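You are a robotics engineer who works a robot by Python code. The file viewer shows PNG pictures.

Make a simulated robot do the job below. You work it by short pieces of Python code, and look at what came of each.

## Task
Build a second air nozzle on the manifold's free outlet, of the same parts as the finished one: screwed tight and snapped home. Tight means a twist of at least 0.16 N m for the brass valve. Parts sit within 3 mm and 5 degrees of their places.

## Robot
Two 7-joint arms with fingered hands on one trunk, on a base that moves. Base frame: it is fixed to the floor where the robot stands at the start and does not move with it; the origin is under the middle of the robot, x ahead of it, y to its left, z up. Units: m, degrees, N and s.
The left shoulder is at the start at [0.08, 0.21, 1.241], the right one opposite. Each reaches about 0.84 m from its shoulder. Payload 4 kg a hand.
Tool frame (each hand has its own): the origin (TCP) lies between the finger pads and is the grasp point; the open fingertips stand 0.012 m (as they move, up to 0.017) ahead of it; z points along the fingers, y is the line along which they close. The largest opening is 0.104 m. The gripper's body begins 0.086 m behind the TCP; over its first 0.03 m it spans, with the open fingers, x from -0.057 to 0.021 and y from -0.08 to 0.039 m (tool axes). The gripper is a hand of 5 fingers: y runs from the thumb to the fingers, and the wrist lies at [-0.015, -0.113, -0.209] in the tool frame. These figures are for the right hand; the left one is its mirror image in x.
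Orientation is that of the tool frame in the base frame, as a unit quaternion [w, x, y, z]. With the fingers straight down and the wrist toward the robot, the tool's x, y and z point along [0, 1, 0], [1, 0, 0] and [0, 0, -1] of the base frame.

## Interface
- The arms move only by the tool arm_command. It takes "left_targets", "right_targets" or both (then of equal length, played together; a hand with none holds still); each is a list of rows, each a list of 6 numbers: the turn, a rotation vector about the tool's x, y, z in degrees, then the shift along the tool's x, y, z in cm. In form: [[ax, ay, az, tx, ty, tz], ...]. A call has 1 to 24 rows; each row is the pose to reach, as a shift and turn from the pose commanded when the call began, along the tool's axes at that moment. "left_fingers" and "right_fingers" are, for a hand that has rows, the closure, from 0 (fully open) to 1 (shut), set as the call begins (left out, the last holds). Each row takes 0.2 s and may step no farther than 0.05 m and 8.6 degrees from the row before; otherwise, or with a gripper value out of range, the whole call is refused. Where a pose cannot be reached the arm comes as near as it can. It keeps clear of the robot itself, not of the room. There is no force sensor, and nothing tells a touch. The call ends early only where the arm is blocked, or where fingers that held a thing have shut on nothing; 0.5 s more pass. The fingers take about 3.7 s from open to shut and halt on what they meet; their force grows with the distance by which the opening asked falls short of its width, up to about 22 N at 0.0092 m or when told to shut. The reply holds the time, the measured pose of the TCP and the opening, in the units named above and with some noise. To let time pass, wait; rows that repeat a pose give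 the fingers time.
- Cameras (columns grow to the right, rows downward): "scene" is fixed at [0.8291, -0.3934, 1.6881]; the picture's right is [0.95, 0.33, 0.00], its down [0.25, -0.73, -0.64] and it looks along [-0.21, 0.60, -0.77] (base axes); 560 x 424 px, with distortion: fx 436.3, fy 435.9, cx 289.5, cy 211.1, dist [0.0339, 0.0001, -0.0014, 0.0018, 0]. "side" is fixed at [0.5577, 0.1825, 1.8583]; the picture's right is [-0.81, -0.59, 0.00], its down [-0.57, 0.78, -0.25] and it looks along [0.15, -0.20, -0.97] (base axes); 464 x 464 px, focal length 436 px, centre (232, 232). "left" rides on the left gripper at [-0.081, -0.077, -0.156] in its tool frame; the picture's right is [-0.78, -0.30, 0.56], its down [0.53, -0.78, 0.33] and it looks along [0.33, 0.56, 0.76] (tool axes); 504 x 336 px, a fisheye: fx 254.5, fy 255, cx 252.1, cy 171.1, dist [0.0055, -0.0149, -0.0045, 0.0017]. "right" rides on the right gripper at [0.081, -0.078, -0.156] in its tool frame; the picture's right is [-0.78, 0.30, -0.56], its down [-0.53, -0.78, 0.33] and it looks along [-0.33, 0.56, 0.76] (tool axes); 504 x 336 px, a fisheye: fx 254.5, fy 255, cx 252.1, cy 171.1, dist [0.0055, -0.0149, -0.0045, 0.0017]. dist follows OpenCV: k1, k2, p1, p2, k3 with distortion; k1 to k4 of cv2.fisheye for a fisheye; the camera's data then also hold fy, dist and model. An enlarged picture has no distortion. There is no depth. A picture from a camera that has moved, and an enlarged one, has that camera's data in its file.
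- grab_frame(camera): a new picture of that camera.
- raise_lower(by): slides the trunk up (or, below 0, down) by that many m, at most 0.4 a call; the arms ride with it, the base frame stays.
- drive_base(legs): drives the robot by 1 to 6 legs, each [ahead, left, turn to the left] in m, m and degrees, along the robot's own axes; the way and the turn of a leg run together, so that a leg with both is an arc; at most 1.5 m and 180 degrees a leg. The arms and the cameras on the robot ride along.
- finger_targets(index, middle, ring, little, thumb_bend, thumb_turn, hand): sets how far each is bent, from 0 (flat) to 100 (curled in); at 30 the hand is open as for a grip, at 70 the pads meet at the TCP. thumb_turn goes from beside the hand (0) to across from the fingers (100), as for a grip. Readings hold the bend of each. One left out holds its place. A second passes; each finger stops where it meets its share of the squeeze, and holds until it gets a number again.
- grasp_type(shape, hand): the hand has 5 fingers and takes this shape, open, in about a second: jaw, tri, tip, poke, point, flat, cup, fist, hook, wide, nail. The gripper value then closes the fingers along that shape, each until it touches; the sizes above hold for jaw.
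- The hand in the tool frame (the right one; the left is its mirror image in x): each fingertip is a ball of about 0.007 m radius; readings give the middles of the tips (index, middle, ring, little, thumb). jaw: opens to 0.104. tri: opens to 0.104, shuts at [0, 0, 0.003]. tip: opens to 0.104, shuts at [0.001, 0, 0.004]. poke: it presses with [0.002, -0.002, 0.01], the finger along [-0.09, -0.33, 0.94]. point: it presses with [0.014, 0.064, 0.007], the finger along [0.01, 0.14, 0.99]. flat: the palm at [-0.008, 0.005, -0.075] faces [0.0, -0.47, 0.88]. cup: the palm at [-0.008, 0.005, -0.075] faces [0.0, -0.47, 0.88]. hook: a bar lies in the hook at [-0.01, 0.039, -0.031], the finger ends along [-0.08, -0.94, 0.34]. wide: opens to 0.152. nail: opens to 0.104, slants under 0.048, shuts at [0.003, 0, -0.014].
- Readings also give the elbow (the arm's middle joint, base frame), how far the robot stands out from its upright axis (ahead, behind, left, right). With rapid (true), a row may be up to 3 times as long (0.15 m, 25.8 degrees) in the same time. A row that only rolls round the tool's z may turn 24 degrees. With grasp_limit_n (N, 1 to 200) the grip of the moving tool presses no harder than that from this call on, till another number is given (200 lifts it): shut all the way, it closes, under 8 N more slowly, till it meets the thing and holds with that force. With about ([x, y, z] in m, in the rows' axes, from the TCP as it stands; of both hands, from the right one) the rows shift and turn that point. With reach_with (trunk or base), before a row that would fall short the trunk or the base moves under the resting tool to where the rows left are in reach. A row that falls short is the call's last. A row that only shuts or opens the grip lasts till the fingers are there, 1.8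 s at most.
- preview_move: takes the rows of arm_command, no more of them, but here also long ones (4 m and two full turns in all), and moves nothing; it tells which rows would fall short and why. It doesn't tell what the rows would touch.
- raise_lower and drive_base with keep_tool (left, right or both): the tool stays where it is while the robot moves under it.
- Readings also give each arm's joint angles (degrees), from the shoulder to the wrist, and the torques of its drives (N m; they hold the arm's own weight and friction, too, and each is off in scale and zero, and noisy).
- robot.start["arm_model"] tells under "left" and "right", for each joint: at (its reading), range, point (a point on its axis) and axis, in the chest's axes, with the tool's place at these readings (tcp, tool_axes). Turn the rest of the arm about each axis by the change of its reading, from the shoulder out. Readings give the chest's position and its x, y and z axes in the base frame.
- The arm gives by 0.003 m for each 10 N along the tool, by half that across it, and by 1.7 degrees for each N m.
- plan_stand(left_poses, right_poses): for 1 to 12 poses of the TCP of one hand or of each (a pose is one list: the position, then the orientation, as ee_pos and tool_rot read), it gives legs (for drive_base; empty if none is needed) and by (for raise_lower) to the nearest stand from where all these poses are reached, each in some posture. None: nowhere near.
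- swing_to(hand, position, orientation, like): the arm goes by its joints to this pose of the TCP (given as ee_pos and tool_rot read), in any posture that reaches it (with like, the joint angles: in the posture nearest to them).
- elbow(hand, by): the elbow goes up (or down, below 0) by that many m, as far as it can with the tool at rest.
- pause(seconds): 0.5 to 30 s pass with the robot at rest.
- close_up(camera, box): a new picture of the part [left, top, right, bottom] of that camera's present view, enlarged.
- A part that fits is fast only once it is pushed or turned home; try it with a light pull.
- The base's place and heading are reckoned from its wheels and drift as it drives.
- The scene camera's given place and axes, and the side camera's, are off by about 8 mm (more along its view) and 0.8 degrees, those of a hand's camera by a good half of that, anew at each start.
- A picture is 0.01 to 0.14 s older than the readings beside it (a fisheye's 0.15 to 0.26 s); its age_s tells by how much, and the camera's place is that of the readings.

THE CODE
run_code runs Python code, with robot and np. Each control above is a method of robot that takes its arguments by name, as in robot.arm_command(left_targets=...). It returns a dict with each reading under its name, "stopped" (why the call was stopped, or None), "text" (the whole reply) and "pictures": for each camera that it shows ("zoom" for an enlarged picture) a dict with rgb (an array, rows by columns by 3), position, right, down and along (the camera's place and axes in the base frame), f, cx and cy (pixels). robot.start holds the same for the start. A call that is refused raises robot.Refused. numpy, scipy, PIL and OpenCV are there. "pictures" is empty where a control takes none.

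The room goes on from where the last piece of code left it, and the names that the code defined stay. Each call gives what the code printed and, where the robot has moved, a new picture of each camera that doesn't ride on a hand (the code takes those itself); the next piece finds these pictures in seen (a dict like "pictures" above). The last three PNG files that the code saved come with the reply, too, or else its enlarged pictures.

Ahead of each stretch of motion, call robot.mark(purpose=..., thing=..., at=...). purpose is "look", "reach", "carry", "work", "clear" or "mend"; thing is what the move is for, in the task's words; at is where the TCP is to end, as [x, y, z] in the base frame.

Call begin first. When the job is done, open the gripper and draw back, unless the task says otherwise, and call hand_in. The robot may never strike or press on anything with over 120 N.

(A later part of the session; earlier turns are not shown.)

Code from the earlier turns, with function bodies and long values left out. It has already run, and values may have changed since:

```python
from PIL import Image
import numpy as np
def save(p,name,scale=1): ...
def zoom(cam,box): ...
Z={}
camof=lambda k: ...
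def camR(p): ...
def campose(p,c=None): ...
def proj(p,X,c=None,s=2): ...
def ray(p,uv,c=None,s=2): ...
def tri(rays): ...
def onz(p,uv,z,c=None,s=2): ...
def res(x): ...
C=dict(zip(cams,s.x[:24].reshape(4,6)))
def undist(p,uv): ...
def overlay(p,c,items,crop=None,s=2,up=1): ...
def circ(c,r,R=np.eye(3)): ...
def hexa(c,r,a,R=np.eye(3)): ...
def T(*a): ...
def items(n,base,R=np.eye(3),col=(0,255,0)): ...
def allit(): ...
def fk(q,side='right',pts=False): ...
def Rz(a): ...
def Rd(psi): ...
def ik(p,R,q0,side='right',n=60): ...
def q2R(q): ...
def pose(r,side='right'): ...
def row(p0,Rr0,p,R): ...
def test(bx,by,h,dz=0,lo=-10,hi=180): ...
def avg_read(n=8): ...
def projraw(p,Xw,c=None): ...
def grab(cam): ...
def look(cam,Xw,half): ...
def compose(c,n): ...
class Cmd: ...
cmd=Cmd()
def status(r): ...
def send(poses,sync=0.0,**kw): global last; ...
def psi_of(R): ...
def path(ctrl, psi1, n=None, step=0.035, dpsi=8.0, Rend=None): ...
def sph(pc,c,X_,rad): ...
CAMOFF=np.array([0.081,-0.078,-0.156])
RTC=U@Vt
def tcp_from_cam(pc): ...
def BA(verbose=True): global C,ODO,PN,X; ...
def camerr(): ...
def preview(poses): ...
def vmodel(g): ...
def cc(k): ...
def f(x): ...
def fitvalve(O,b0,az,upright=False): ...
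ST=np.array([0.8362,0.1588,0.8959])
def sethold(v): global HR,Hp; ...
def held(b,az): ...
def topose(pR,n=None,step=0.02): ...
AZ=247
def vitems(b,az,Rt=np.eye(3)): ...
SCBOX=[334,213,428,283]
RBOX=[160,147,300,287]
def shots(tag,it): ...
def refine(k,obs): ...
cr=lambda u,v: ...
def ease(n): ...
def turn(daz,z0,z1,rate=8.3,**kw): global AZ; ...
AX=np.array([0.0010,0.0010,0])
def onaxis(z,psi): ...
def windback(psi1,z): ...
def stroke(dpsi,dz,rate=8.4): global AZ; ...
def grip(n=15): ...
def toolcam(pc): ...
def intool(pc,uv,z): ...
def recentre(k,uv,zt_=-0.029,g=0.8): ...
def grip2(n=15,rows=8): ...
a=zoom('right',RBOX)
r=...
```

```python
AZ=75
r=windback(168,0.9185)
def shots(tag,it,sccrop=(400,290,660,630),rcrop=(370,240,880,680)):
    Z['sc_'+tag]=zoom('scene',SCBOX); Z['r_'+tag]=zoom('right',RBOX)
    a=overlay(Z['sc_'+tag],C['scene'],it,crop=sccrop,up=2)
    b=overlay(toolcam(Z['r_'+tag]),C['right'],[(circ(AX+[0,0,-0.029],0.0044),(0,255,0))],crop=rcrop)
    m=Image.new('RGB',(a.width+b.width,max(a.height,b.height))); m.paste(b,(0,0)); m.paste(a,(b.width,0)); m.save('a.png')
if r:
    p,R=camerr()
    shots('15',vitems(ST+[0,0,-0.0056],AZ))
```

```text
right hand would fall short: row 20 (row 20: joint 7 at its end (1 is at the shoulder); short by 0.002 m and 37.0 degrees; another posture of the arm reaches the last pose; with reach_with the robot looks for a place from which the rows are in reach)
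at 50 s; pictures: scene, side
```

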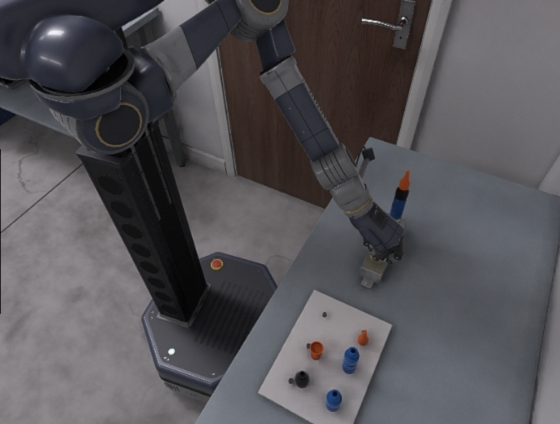

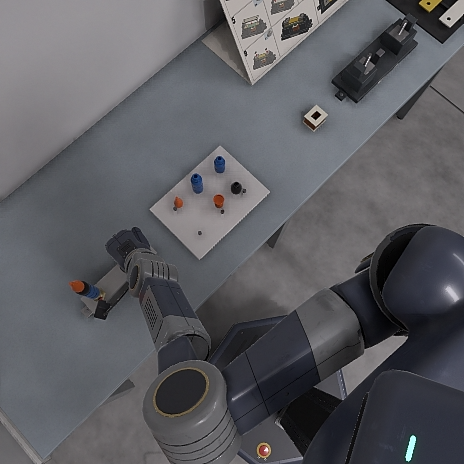

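```python
r=windback(167,0.9185)
if r:
    p,R=camerr()
    shots('15',vitems(ST+[0,0,-0.0056],AZ))
```

```text
every row is in reach
t 54.3 stop None pos [0.8368 0.1588 0.9175] err mm [-0.6 -0.7 -1. ] deg [-0.14  0.18  0.25] open 0.0685 
  q [-25.4, 69.5, 75.9, 17.2, -57.4, -109.3, -158.5] tau [1.45, 14.89, -0.1, 2.0, 0.07, -0.75, 0.04] chest 1.311
  cam tcp [0.8357 0.1598 0.9184] err mm [-1.7  0.3 -0.1] deg [-0.28  0.21  0.26]
at 54 s; pictures: scene, side, a.png
```

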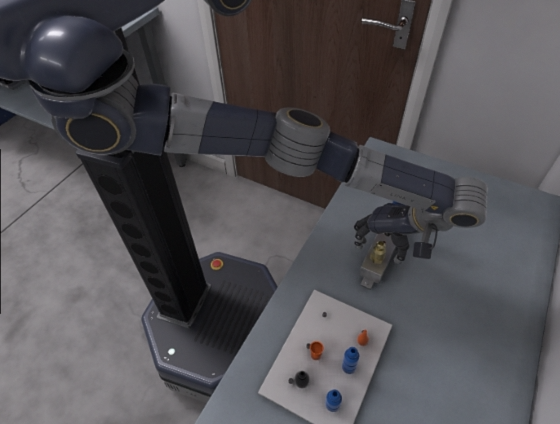

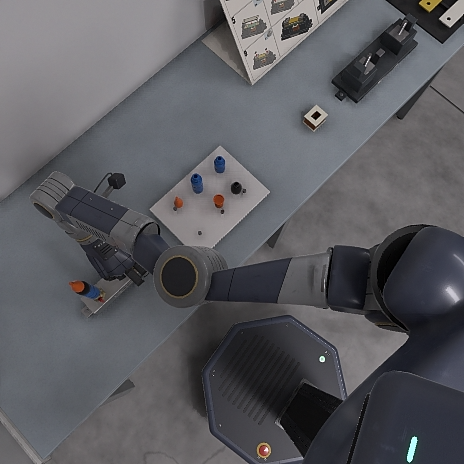

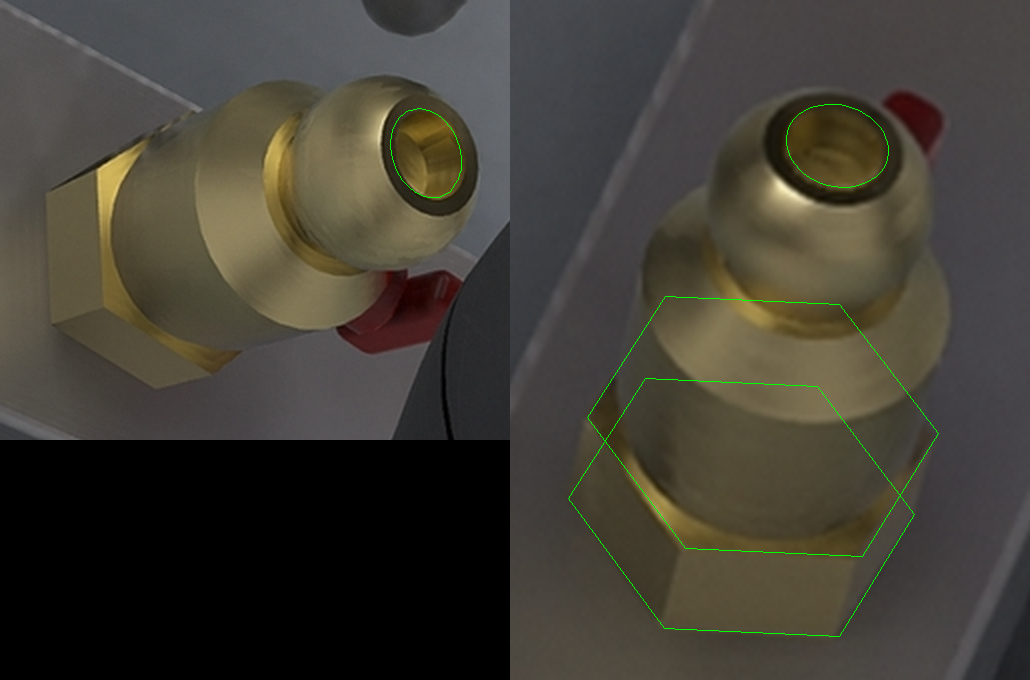

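```python
def redstat(pc):
    a=pc['rgb'].astype(float); m=(a[...,0]>1.9*a[...,1])&(a[...,0]>1.7*a[...,2])&(a[...,0]>25)&(a[...,1]<1.35*a[...,2]+6)
    m[:110]=0;m[330:]=0;m[:,:170]=0
    v,u=np.nonzero(m)
    return (np.array([u.mean()*2,v.mean()*2]),len(u)) if len(u) else (np.zeros(2),0)
def strip(pcs,name='b.png',crop=(370,240,880,680)):
    ims=[overlay(pc,None,[],crop=crop) for pc in pcs]; w,h=ims[0].size; nc=min(3,len(ims)); nr=(len(ims)+nc-1)//nc
    m=Image.new('RGB',(w*nc,h*nr))
    for i,im in enumerate(ims): m.paste(im,(w*(i%nc),h*(i//nc)))
    m.save(name)
def watched(chunks):
    pcs=[zoom('right',RBOX)]; c0,a0=redstat(pcs[0]); print(c0,a0)
    for d in chunks:
        r=stroke(d,0.0009*d/180)
        if r is None: break
        pcs.append(zoom('right',RBOX)); c,a=redstat(pcs[-1]); print('   red',c-c0,a/a0)
        if r['stopped'] or np.linalg.norm(c-c0)>25 or abs(a/a0-1)>0.35: print('slip?'); break
    strip(pcs); return pcs
r=grip()
pcs=watched([-75,-52,-52])
```

```text
t 56.8 stop None pos [0.8351 0.1596 0.9177] err mm [-2.3  0.1 -0.8] deg [-0.05  0.25  0.09] open 0.0166 
  q [-25.3, 69.5, 75.9, 17.1, -57.3, -109.3, -158.4] tau [2.45, 15.8, -0.27, 2.54, -0.15, -0.32, 0.03] chest 1.3117
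[[0.0085, 0.0152, 0.0049], [-0.0077, 0.0133, 0.0036], [-0.0251, -0.0077, -0.06], [-0.036, -0.008, -0.0665], [0.0001, -0.0193, 0.0029]]
[749.8903 565.5095] 893
every row is in reach
t 59.1 stop None pos [0.8366 0.1588 0.9159] err mm [-0.6  1.  -2.2] deg [ 0.46 -0.11  0.29] open 0.0165 
  q [-43.1, 69.2, 99.8, 67.1, -42.0, -93.6, -124.2] tau [1.34, 10.79, -2.04, 2.79, -0.43, -0.95, 0.18] chest 1.3111
   red [12.6751 -0.8587] 0.9428891377379619
every row is in reach
t 60.9 stop None pos [0.8364 0.157  0.9168] err mm [ 0.3 -0.4 -1.1] deg [ 0.37 -0.3   0.1 ] open 0.0167 
  q [-60.0, 75.3, 114.7, 90.3, -32.1, -63.5, -95.1] tau [-0.13, 9.92, -1.97, 3.43, -0.57, -0.99, 0.19] chest 1.3102
   red [ 9.7671 -8.1024] 1.1634938409854423
every row is in reach
t 62.9 stop None pos [0.8353 0.155  0.9168] err mm [ 0.3 -3.  -0.8] deg [-0.2  -0.31 -0.34] open 0.0156 
  q [-63.8, 94.0, 136.5, 90.3, -52.0, -8.9, -51.1] tau [-0.49, 11.09, -0.9, 1.13, -0.26, -0.38, 0.0] chest 1.3099
   red [ 1.9261 -8.783 ] 1.097424412094065
at 63 s; pictures: scene, side, b.png
```

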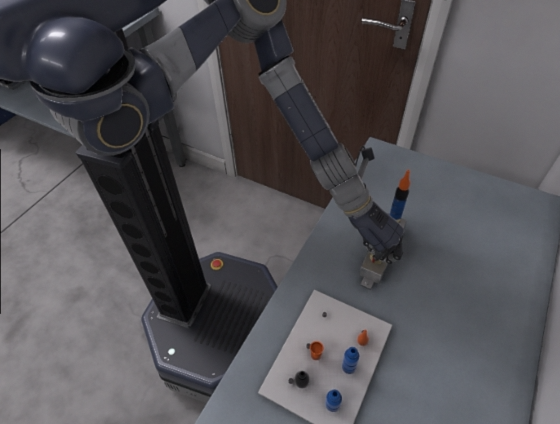

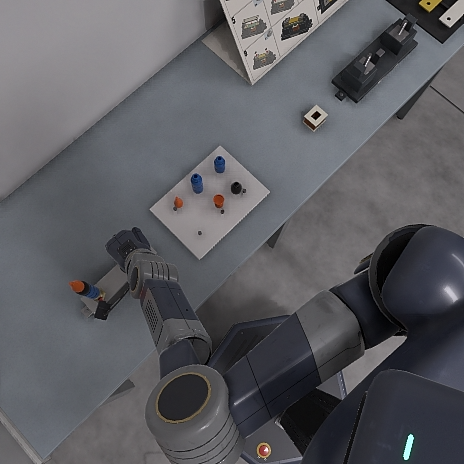

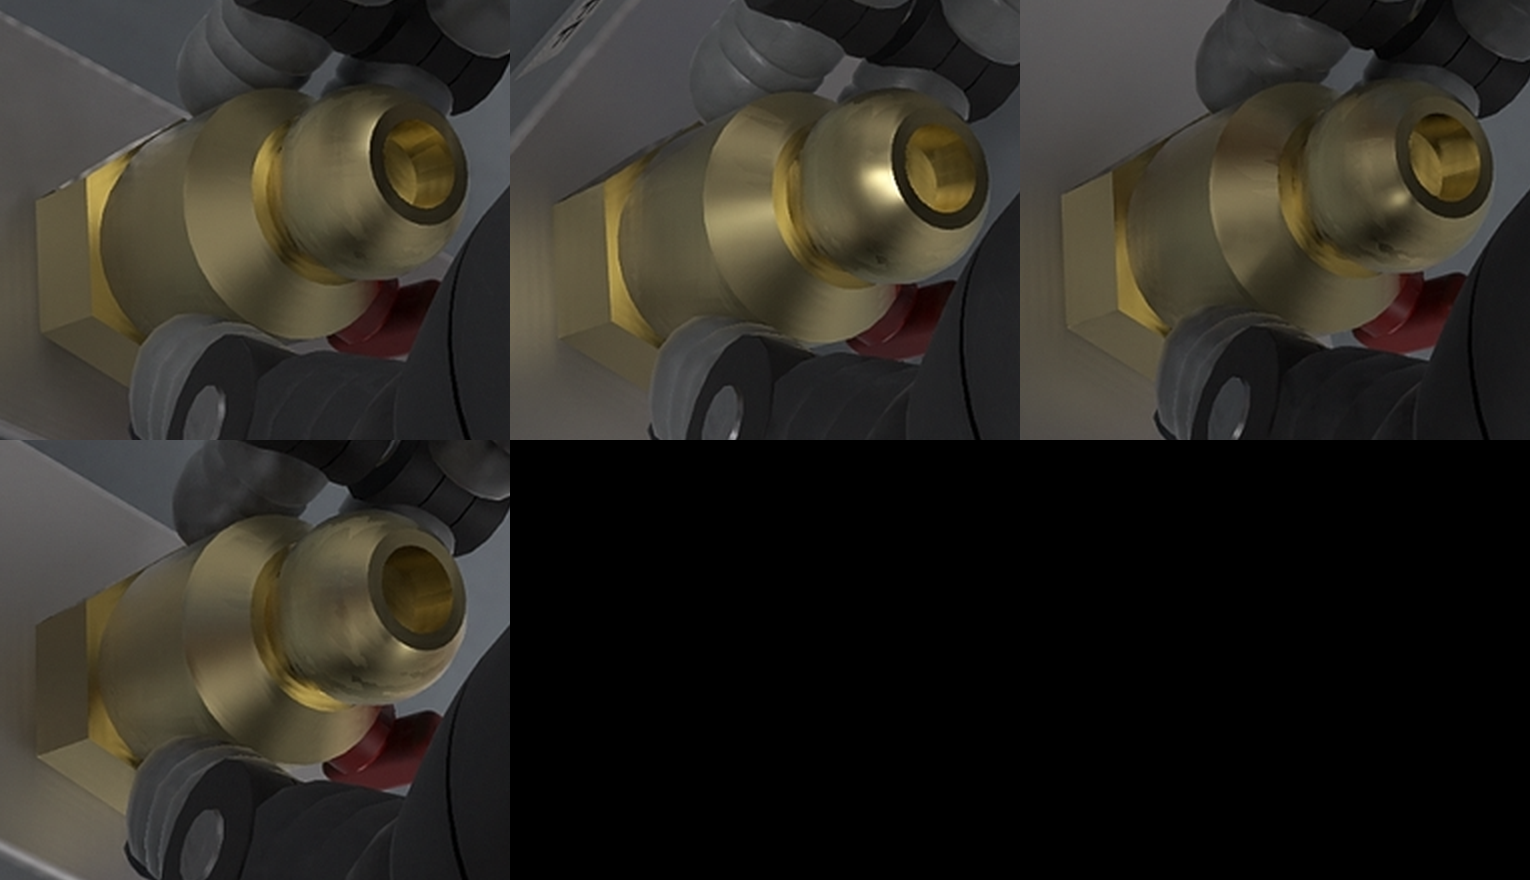

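```python
AZ=253
r=windback(167,0.918)
if r:
    p,R=camerr()
    shots('16',vitems(ST+[0,0,-0.0064],AZ))
```

```text
every row is in reach
t 67.2 stop None pos [0.8358 0.1595 0.9169] err mm [-1.6 -0.  -1.1] deg [0.22 0.46 0.18] open 0.0685 
  q [-25.3, 68.9, 73.2, 17.6, -54.3, -109.7, -158.6] tau [1.07, 14.72, 0.19, 2.59, 0.23, -0.78, 0.04] chest 1.3107
  cam tcp [0.8347 0.1612 0.9179] err mm [-2.7  1.7 -0.1] deg [0.25 0.45 0.2 ]
at 67 s; pictures: scene, side, a.png
```

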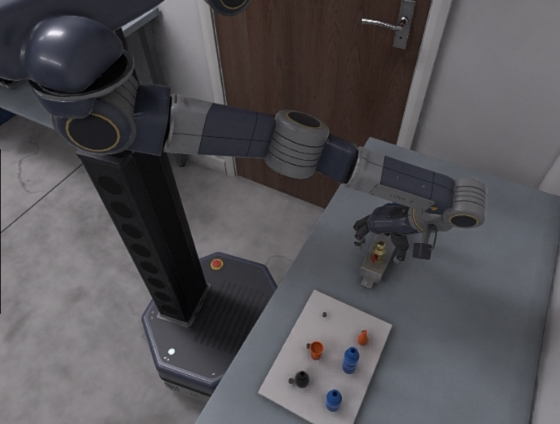

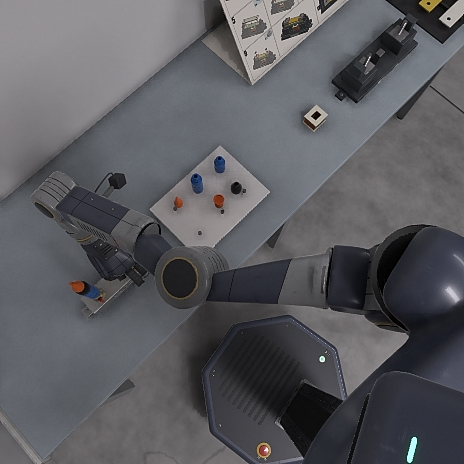

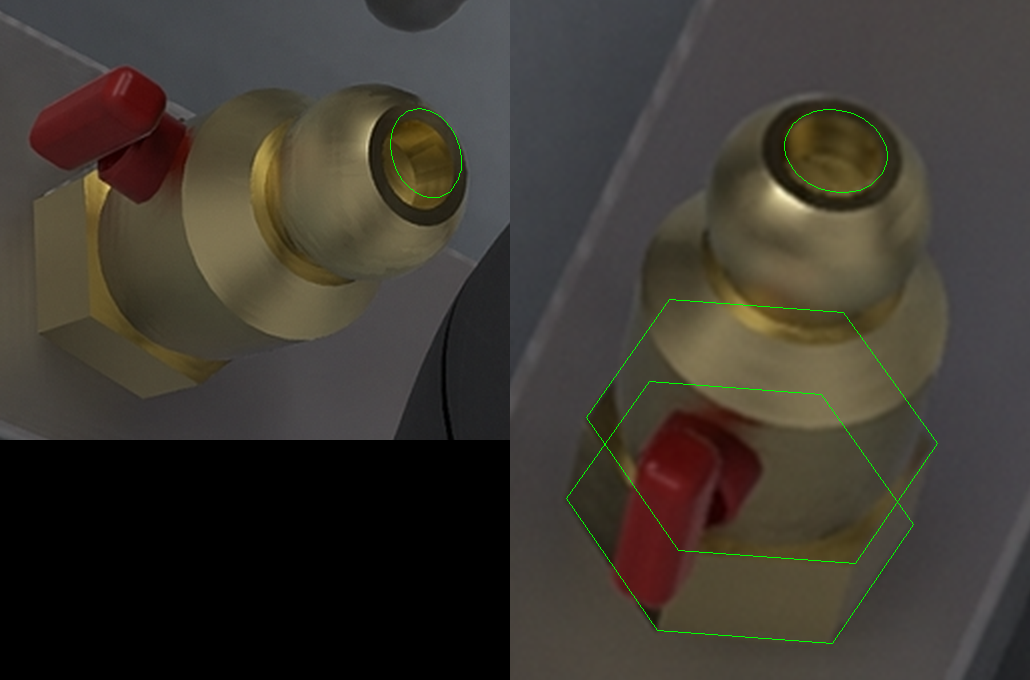

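```python
recentre('r_16',(370+418,240+165),-0.0285,0.6)
r=grip2(rows=9)
pcs=watched([-50,-45,-42,-42])
```

```text
in tool [ 0.0012 -0.0004 -0.0285]
t 71.1 stop None pos [0.8362 0.1593 0.9164] err mm [-1.2 -0.2 -1.6] deg [ 0.2   0.3  -0.07] open 0.0184 
  q [-24.8, 69.0, 73.2, 16.7, -54.3, -109.4, -158.2] tau [1.56, 15.49, -0.06, 2.66, 0.12, -0.37, -0.01] chest 1.3107
[[0.0094, 0.0157, 0.0038], [-0.0101, 0.0141, 0.0033], [-0.026, -0.0041, -0.066], [-0.0367, -0.0047, -0.0709], [0.0, -0.02, 0.002]]
[493.3509 365.3614] 3226
every row is in reach
t 72.9 stop None pos [0.8373 0.159  0.916 ] err mm [-0.2  0.6 -1.8] deg [ 0.47 -0.    0.07] open 0.0176 
  q [-36.0, 67.2, 90.3, 51.3, -45.5, -102.2, -135.1] tau [1.97, 12.87, -2.34, 2.55, -0.09, -0.77, 0.1] chest 1.3103
   red [-3.5123 12.6206] 0.9987600743955363
every row is in reach
t 74.6 stop None pos [0.8373 0.1571 0.9162] err mm [ 0.5 -0.4 -1.3] deg [0.24 0.08 0.28] open 0.0176 
  q [-49.5, 69.3, 103.9, 77.3, -36.0, -85.2, -112.4] tau [1.37, 10.63, -2.46, 3.3, -0.2, -0.88, 0.16] chest 1.3113
   red [-4.115   7.6619] 0.9972101673899566
every row is in reach
t 76.1 stop None pos [0.8353 0.1572 0.9155] err mm [-0.5 -0.2 -1.8] deg [ 0.34 -0.33 -0.16] open 0.0176 
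  q [-63.9, 75.2, 115.6, 92.1, -30.9, -56.1, -85.9] tau [-0.28, 10.5, -2.69, 2.98, -0.07, -0.64, 0.07] chest 1.3106
   red [-0.0825 -3.4248] 0.9296342219466832
every row is in reach
t 77.8 stop None pos [0.8348 0.1563 0.9159] err mm [-0.2 -1.7 -1.2] deg [-0.06  0.25 -0.18] open 0.0172 
  q [-63.2, 94.0, 136.6, 89.9, -54.3, -9.1, -49.3] tau [0.6, 11.3, -1.81, 0.92, -0.2, 0.11, 0.03] chest 1.3103
   red [  1.1362 -15.7824] 0.9367637941723497
at 78 s; pictures: scene, side, b.png
```

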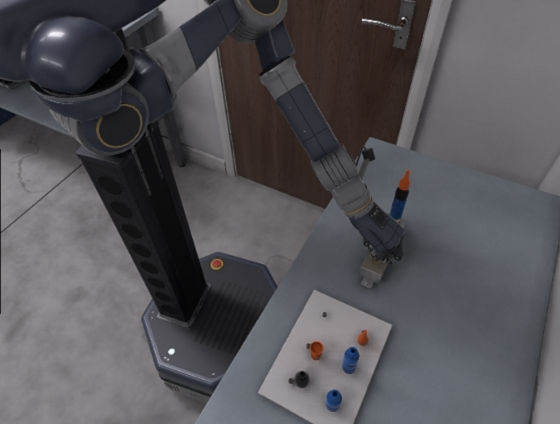

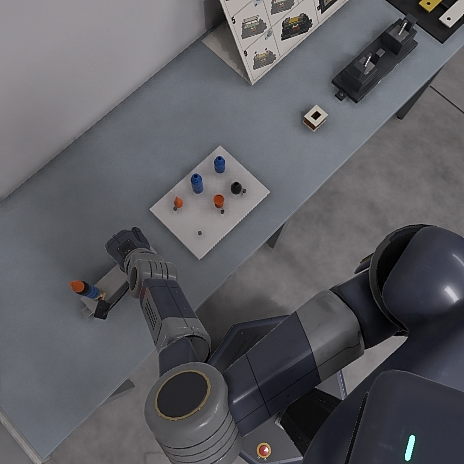

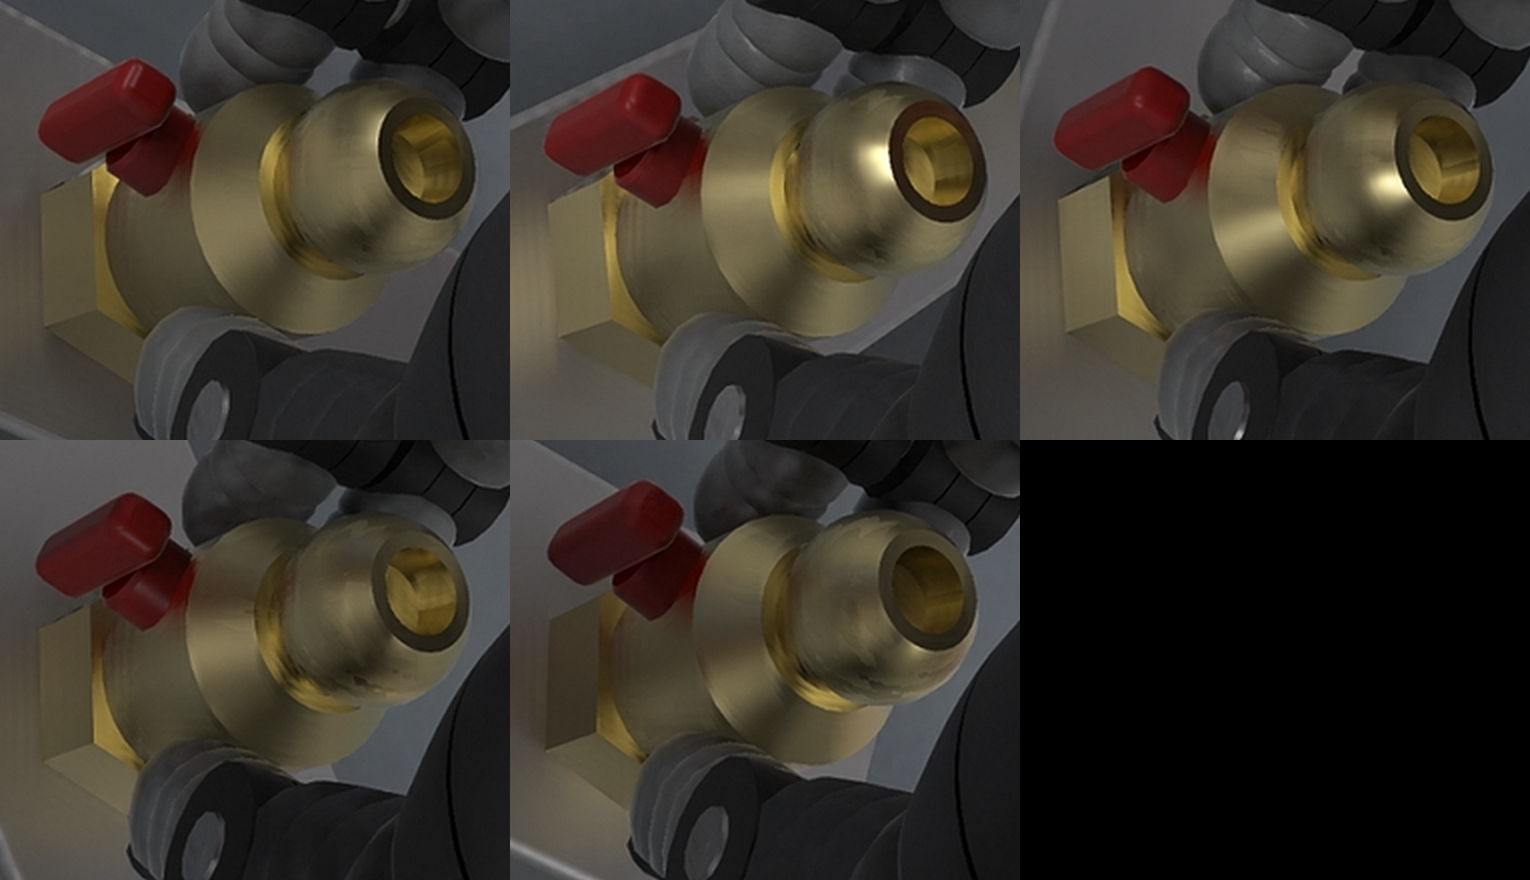

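```python
AZ=72
r=windback(167,0.9175)
if r:
    p,R=camerr()
    shots('17',vitems(ST+[0,0,-0.0072],AZ))
```

```text
every row is in reach
t 82.1 stop None pos [0.8377 0.1592 0.9164] err mm [ 0.3 -0.3 -1.1] deg [-0.14  0.18  0.18] open 0.0676 
  q [-25.4, 68.9, 72.4, 17.8, -53.8, -109.7, -158.5] tau [1.0, 14.91, 0.29, 2.52, 0.22, -0.72, 0.06] chest 1.3108
  cam tcp [0.8362 0.1601 0.9162] err mm [-1.2  0.6 -1.3] deg [-0.2   0.08  0.2 ]
at 82 s; pictures: scene, side, a.png
```

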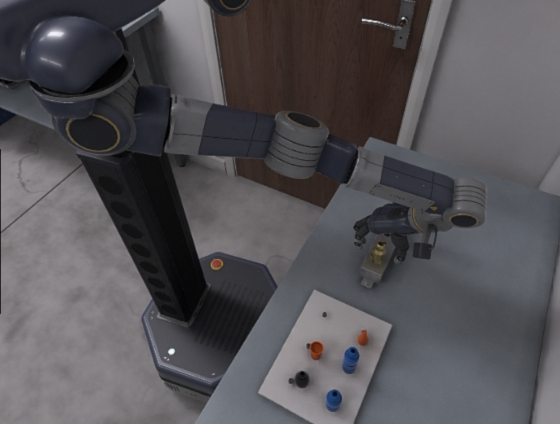

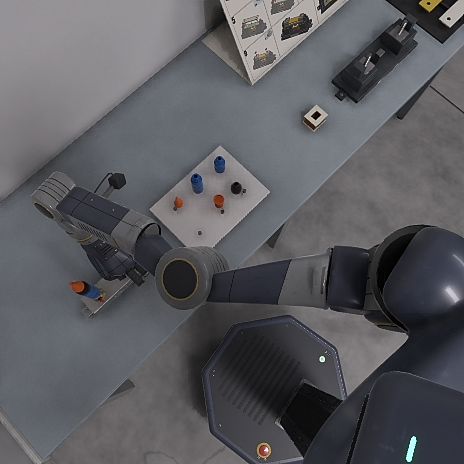

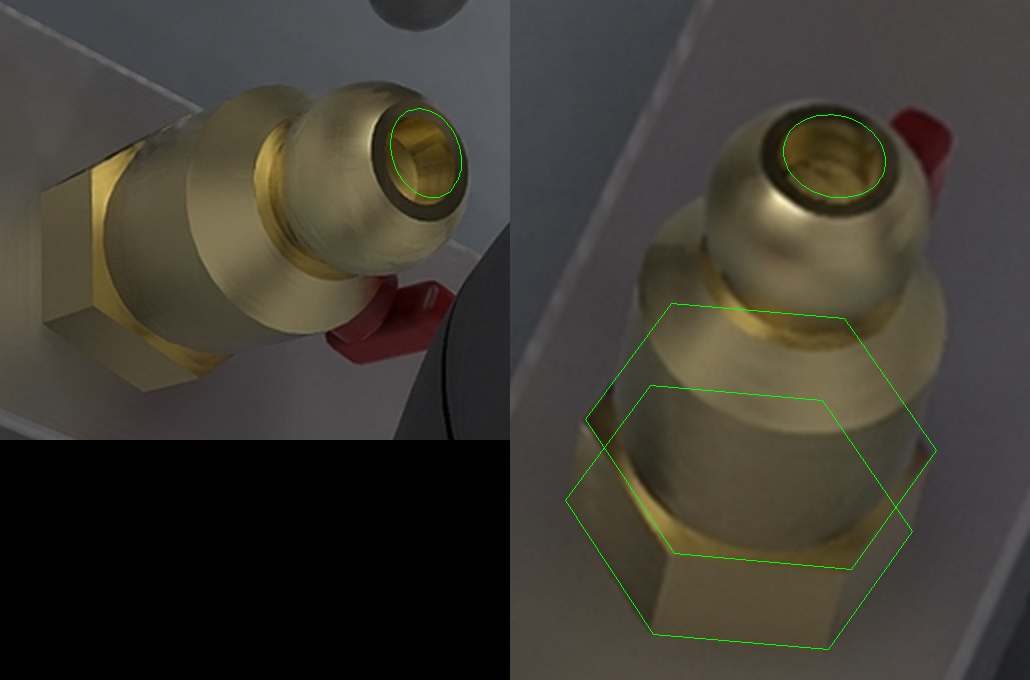

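```python
r=grip(20)
pcs=watched([-25]*7)
```

```text
t 84.9 stop None pos [0.8382 0.1595 0.9164] err mm [ 0.8 -0.  -1.1] deg [-0.23  0.11 -0.07] open 0.0207 
  q [-25.6, 68.9, 72.5, 18.1, -53.7, -109.7, -158.5] tau [0.9, 14.23, -0.01, 2.6, 0.06, -1.23, 0.04] chest 1.3107
[[0.0094, 0.0167, 0.0029], [-0.0084, 0.0155, 0.003], [-0.0244, -0.0066, -0.0622], [-0.0364, -0.0077, -0.0672], [-0.0003, -0.017, 0.0039]]
[753.0067 557.164 ] 890
every row is in reach
t 86.1 stop None pos [0.8378 0.1569 0.9168] err mm [ 0.2 -2.1 -0.6] deg [ 0.05 -0.1  -0.15] open 0.0193 
  q [-30.2, 67.0, 80.4, 34.8, -48.7, -107.4, -146.3] tau [0.87, 13.74, -0.93, 1.93, 0.35, -0.99, 0.16] chest 1.3101
   red [ 5.5137 -2.8372] 1.0449438202247192
every row is in reach
t 87.2 stop None pos [0.8379 0.1567 0.9166] err mm [ 0.4 -1.7 -0.6] deg [-0.03  0.11  0.07] open 0.019 
  q [-36.1, 66.3, 88.2, 51.1, -43.7, -102.7, -134.1] tau [0.09, 12.6, -1.34, 2.08, 0.57, -1.2, 0.19] chest 1.31
   red [ 9.7907 -6.7662] 1.2258426966292135
every row is in reach
t 88.3 stop None pos [0.8385 0.157  0.9154] err mm [ 1.3 -0.8 -1.7] deg [0.11 0.12 0.29] open 0.0177 
  q [-43.1, 66.8, 96.2, 66.3, -38.6, -95.0, -121.8] tau [0.26, 12.2, -2.19, 2.37, 0.47, -1.0, 0.2] chest 1.31
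   red [ 8.429  -5.5349] 0.9876404494382023
every row is in reach
t 89.4 stop None pos [0.837  0.1554 0.9157] err mm [ 0.3 -2.1 -1.3] deg [0.47 0.02 0.27] open 0.0177 
  q [-51.6, 68.2, 103.7, 79.9, -33.1, -83.5, -108.5] tau [0.17, 10.91, -2.29, 2.52, 0.19, -1.33, 0.24] chest 1.3105
   red [ 4.6571 -5.299 ] 0.9157303370786517
every row is in reach
t 90.5 stop None pos [0.8371 0.1564 0.9153] err mm [ 1.  -1.  -1.6] deg [ 0.42 -0.19 -0.16] open 0.0177 
  q [-60.6, 71.9, 111.5, 89.6, -30.2, -66.5, -93.3] tau [-0.48, 10.94, -2.5, 2.26, 0.3, -0.87, 0.18] chest 1.3094
   red [  8.2273 -10.568 ] 1.1235955056179776
every row is in reach
t 91.5 stop None pos [0.8348 0.1556 0.9143] err mm [-0.7 -2.  -2.4] deg [ 0.18 -0.14 -0.17] open 0.0181 
  q [-68.0, 76.6, 117.5, 93.2, -33.2, -45.4, -73.2] tau [-0.33, 10.86, -2.76, 2.18, 0.19, -0.48, 0.09] chest 1.3121
   red [ 3.2871 -7.4603] 0.9101123595505618
every row is in reach
t 92.8 stop None pos [0.8348 0.1558 0.9155] err mm [-0.3 -2.1 -1.1] deg [ 0.24 -0.1   0.3 ] open 0.0182 
  q [-67.2, 89.0, 130.1, 91.0, -50.8, -17.5, -49.4] tau [0.33, 10.46, -3.04, 1.69, 0.07, 0.19, 0.07] chest 1.3109
   red [ 18.1368 -15.8578] 0.8842696629213483
at 93 s; pictures: scene, side, b.png
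```

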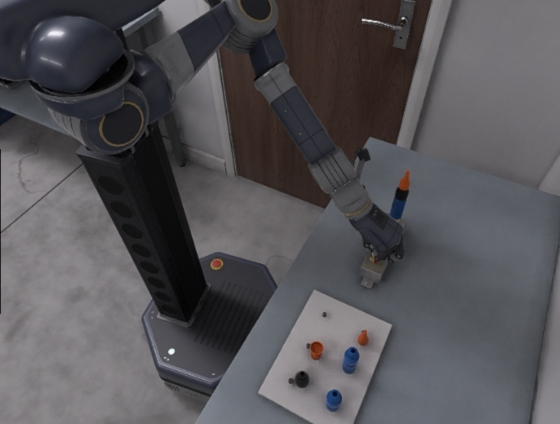

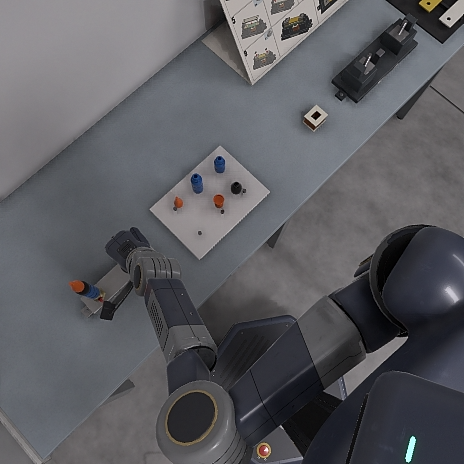

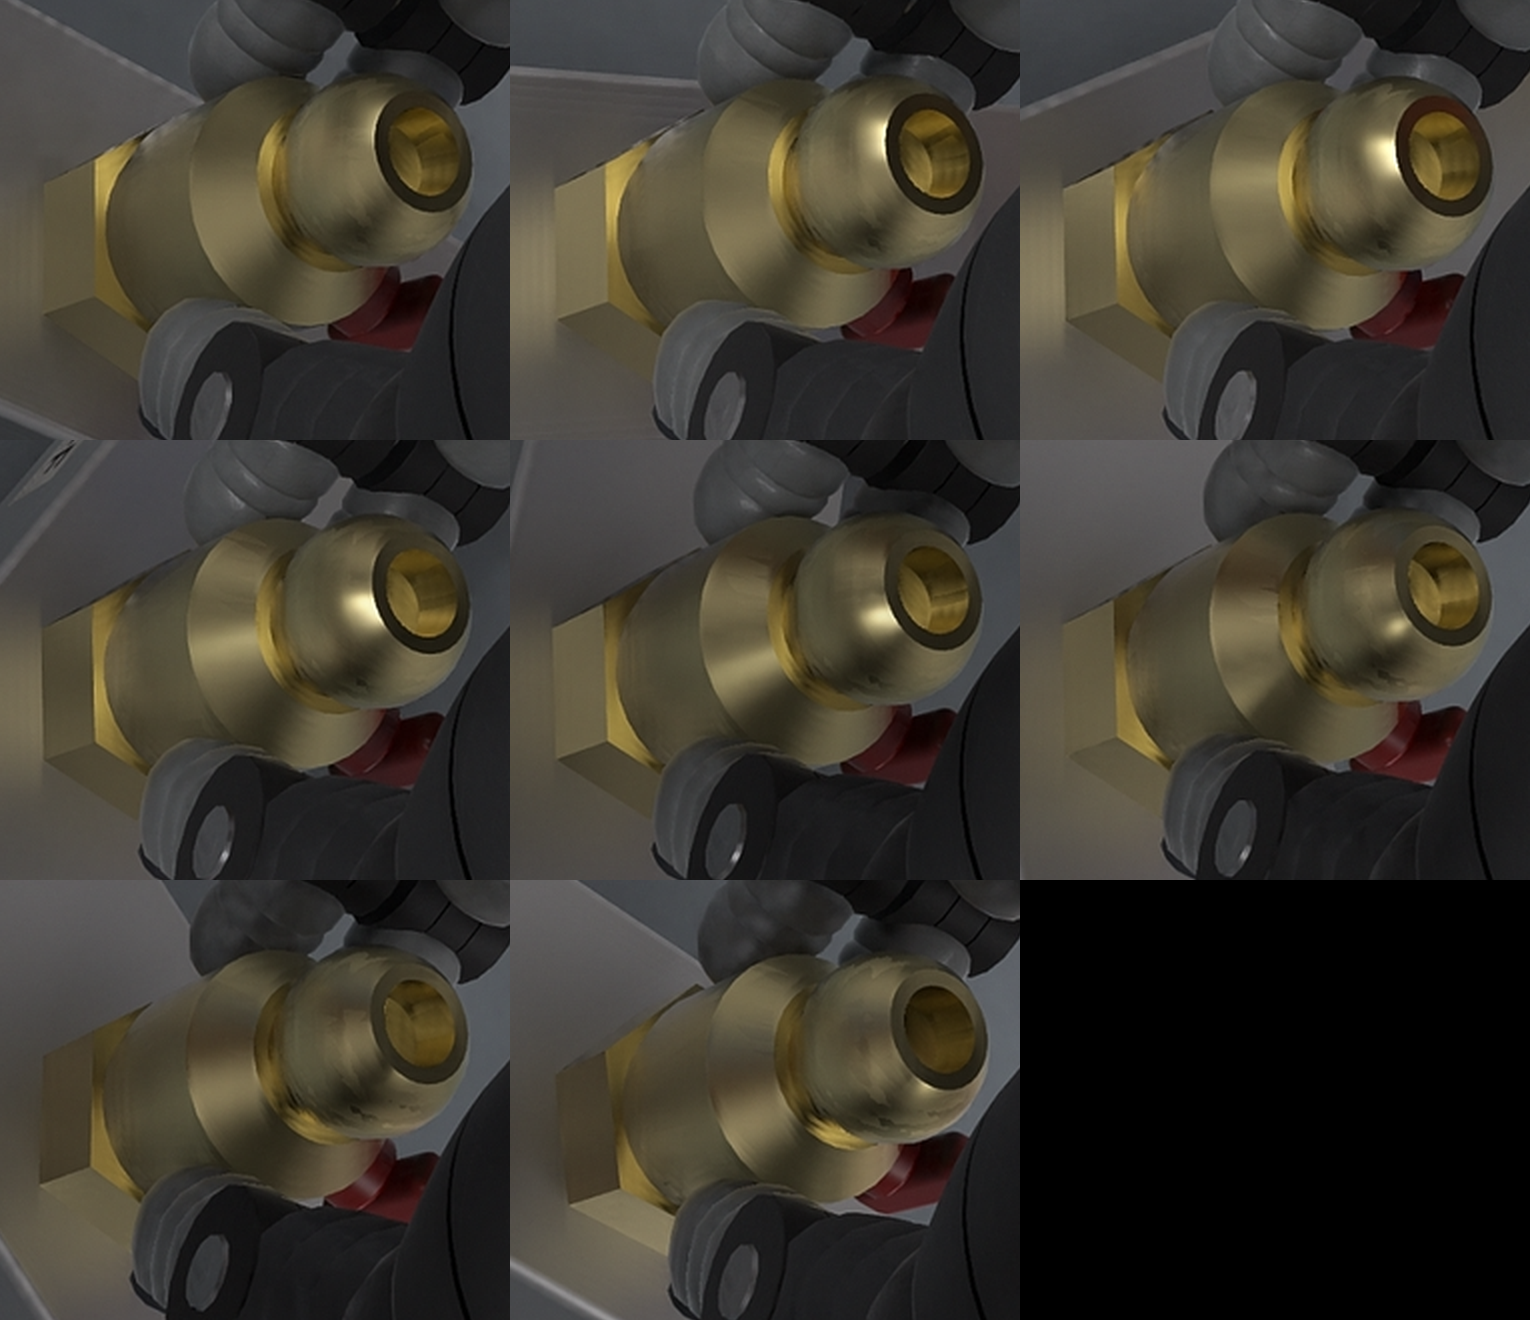

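```python
a0=zoom('scene',SCBOX); l0=look('left',ST,42)
r=stroke(-10,0,rate=4)
if r:
    print(r['right_fingertips'])
    a1=zoom('scene',SCBOX); pcs2=[pcs[-1],zoom('right',RBOX)]
    strip(pcs2)
    it=vitems(ST+[0,0,-0.008],261)
    ims=[overlay(a,C['scene'],it[:1],crop=(400,470,660,640),up=3) for a in (a0,a1)]
    Image.fromarray(np.hstack([np.array(i) for i in ims])).save('a.png')
```

```text
every row is in reach
t 95.0 stop None pos [0.8349 0.156  0.9155] err mm [-0.  -2.2 -1.1] deg [ 0.16 -0.03  0.34] open 0.0179 
  q [-81.0, 64.6, 103.8, 88.0, -68.5, -39.7, 6.8] tau [0.84, 10.13, -4.06, 3.07, 0.01, 0.62, 0.24] chest 1.311
[[0.0083, 0.0176, 0.0036], [-0.0084, 0.0168, 0.0036], [-0.0252, -0.0047, -0.0658], [-0.0369, -0.005, -0.0706], [-0.0005, -0.0165, 0.0032]]
at 95 s; pictures: scene, side, b.png, a.png
```

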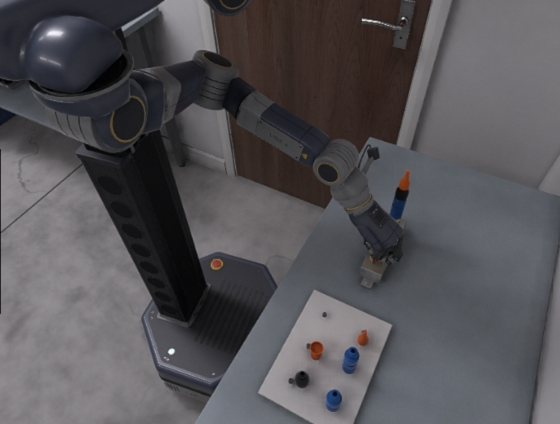

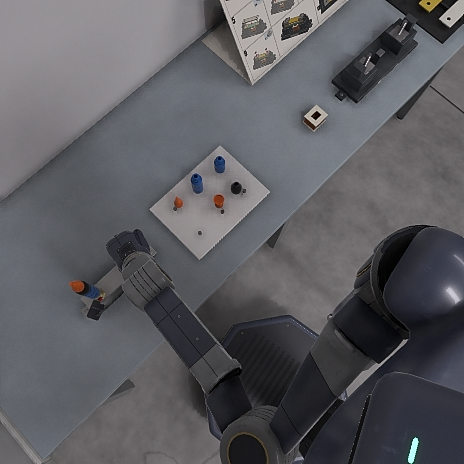

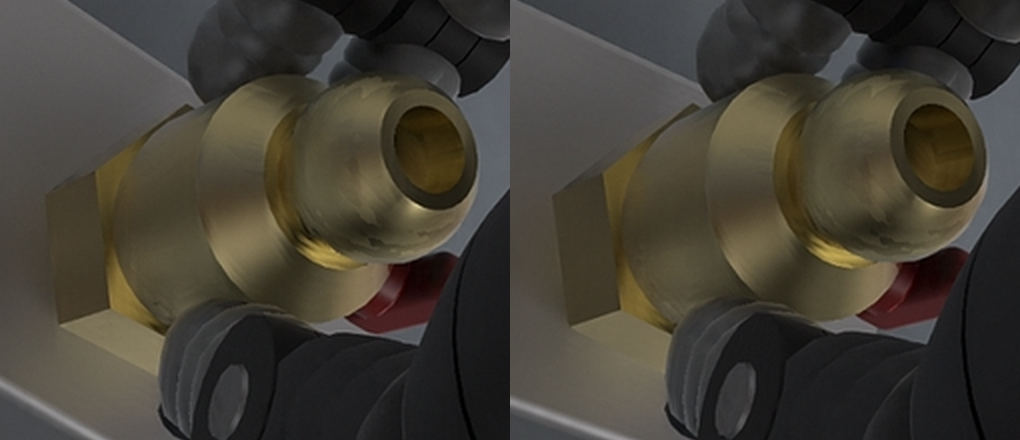

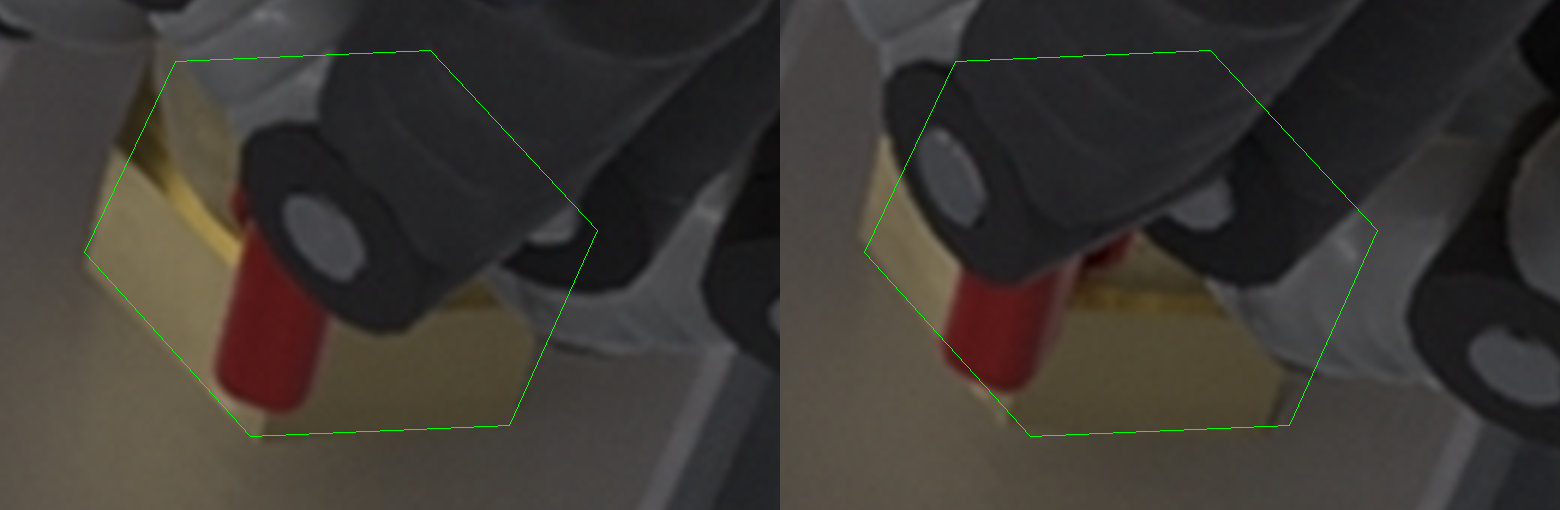

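```python
AZ=254.5
ps0=psi_of(cmd.R); z=0.9165
ps=[onaxis(z,ps0+a) for a in (0,0,1,4,10,18,26,34,40,43)]
if preview(ps+[onaxis(z,a) for a in (15,5,-5,-18)]):
    robot.mark(purpose='reach',thing='brass valve',at=[float(a) for a in ps[-1][0]])
    r=send(ps,right_fingers=0.62); p,R=camerr()
    shots('18',vitems(ST+[0,0,-0.008],AZ))
```

```text
every row is in reach
t 98.2 stop None pos [0.8352 0.1555 0.9157] err mm [-0.5 -2.  -0.8] deg [-0.28 -0.23  0.  ] open 0.0394 
  q [-73.5, 50.7, 94.3, 92.6, -21.6, -63.6, -53.4] tau [0.75, 8.3, -3.28, 4.16, 0.43, 0.43, 0.04] chest 1.3108
  cam tcp [0.8341 0.1595 0.917 ] err mm [-1.6  2.1  0.5] deg [-0.05 -0.1   0.05]
at 98 s; pictures: scene, side, a.png
```

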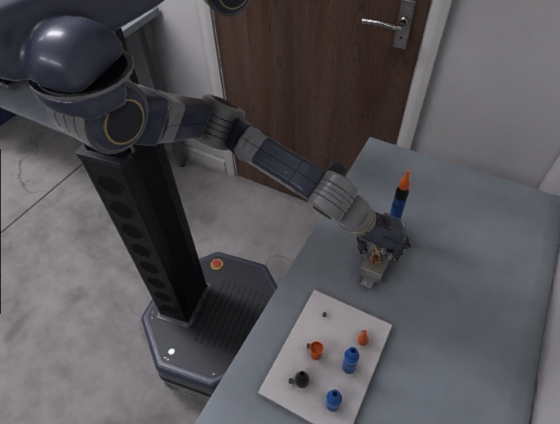

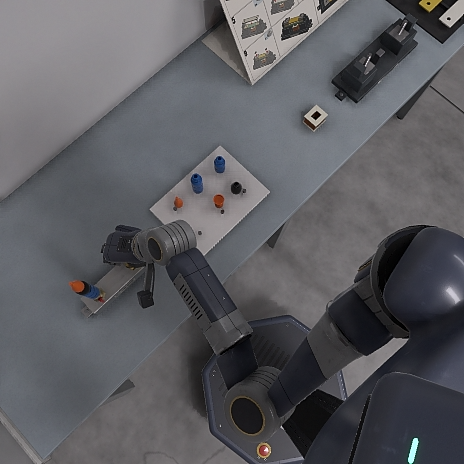

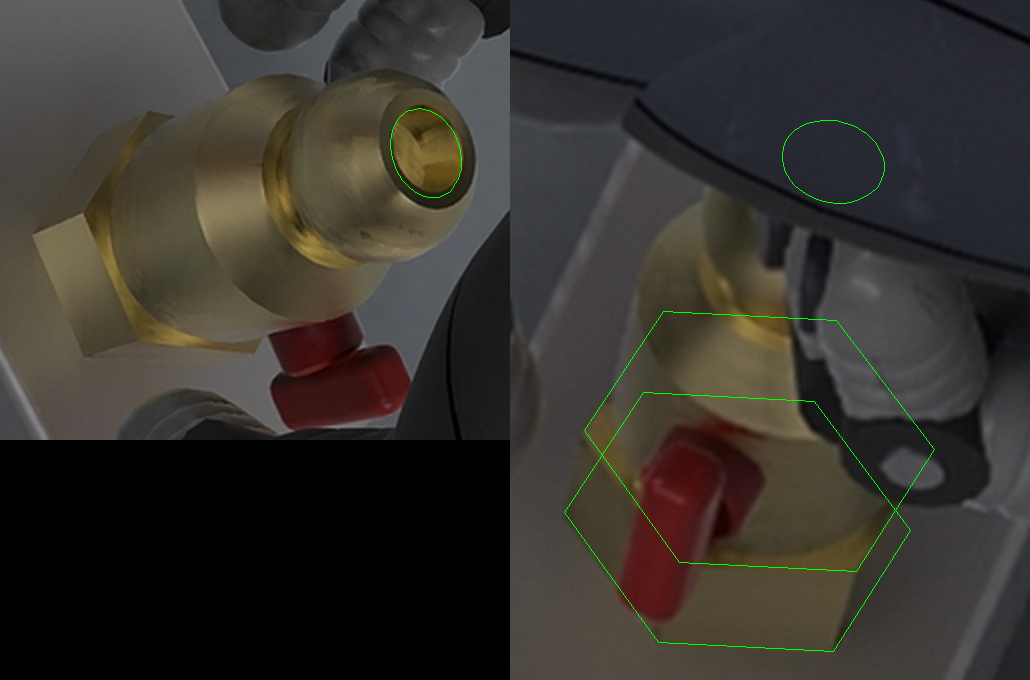

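```python
r=grip(22); b0=zoom('right',RBOX); a0=zoom('scene',SCBOX)
r=stroke(-22,0,rate=4)
def cmp(a0,a1,az):
    it=vitems(ST+[0,0,-0.008],az)
    ims=[overlay(a,C['scene'],it[:1],crop=(400,470,660,640),up=2) for a in (a0,a1)]
    Image.fromarray(np.hstack([np.array(i) for i in ims])).save('a.png')
if r:
    print(r['right_fingertips'])
    a1=zoom('scene',SCBOX); b1=zoom('right',RBOX); strip([b0,b1]); cmp(a0,a1,254.5)
```

```text
t 99.9 stop None pos [0.8362 0.1577 0.9163] err mm [ 0.5  0.2 -0.2] deg [-0.03 -0.25 -0.09] open 0.0173 
  q [-73.5, 50.8, 94.3, 92.6, -21.5, -63.5, -53.4] tau [1.3, 7.34, -2.77, 4.88, 0.22, 0.24, -0.02] chest 1.3107
[[0.008, 0.0161, 0.0044], [-0.0099, 0.0168, 0.0037], [-0.0252, -0.0072, -0.0605], [-0.0358, -0.0076, -0.0654], [-0.0005, -0.017, 0.0035]]
every row is in reach
t 101.8 stop None pos [0.8352 0.1583 0.9164] err mm [-0.1  0.6 -0.1] deg [ 0.33 -0.32  0.73] open 0.0156 
  q [-79.8, 57.3, 100.4, 92.7, -38.8, -48.8, -29.2] tau [1.99, 7.03, -2.57, 5.31, -0.47, 0.54, 0.1] chest 1.311
[[0.0096, 0.0153, 0.0047], [-0.0088, 0.0171, 0.0053], [-0.0253, -0.0045, -0.0649], [-0.0363, -0.0057, -0.0706], [-0.0048, -0.0162, 0.0026]]
at 102 s; pictures: scene, side, b.png, a.png
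```

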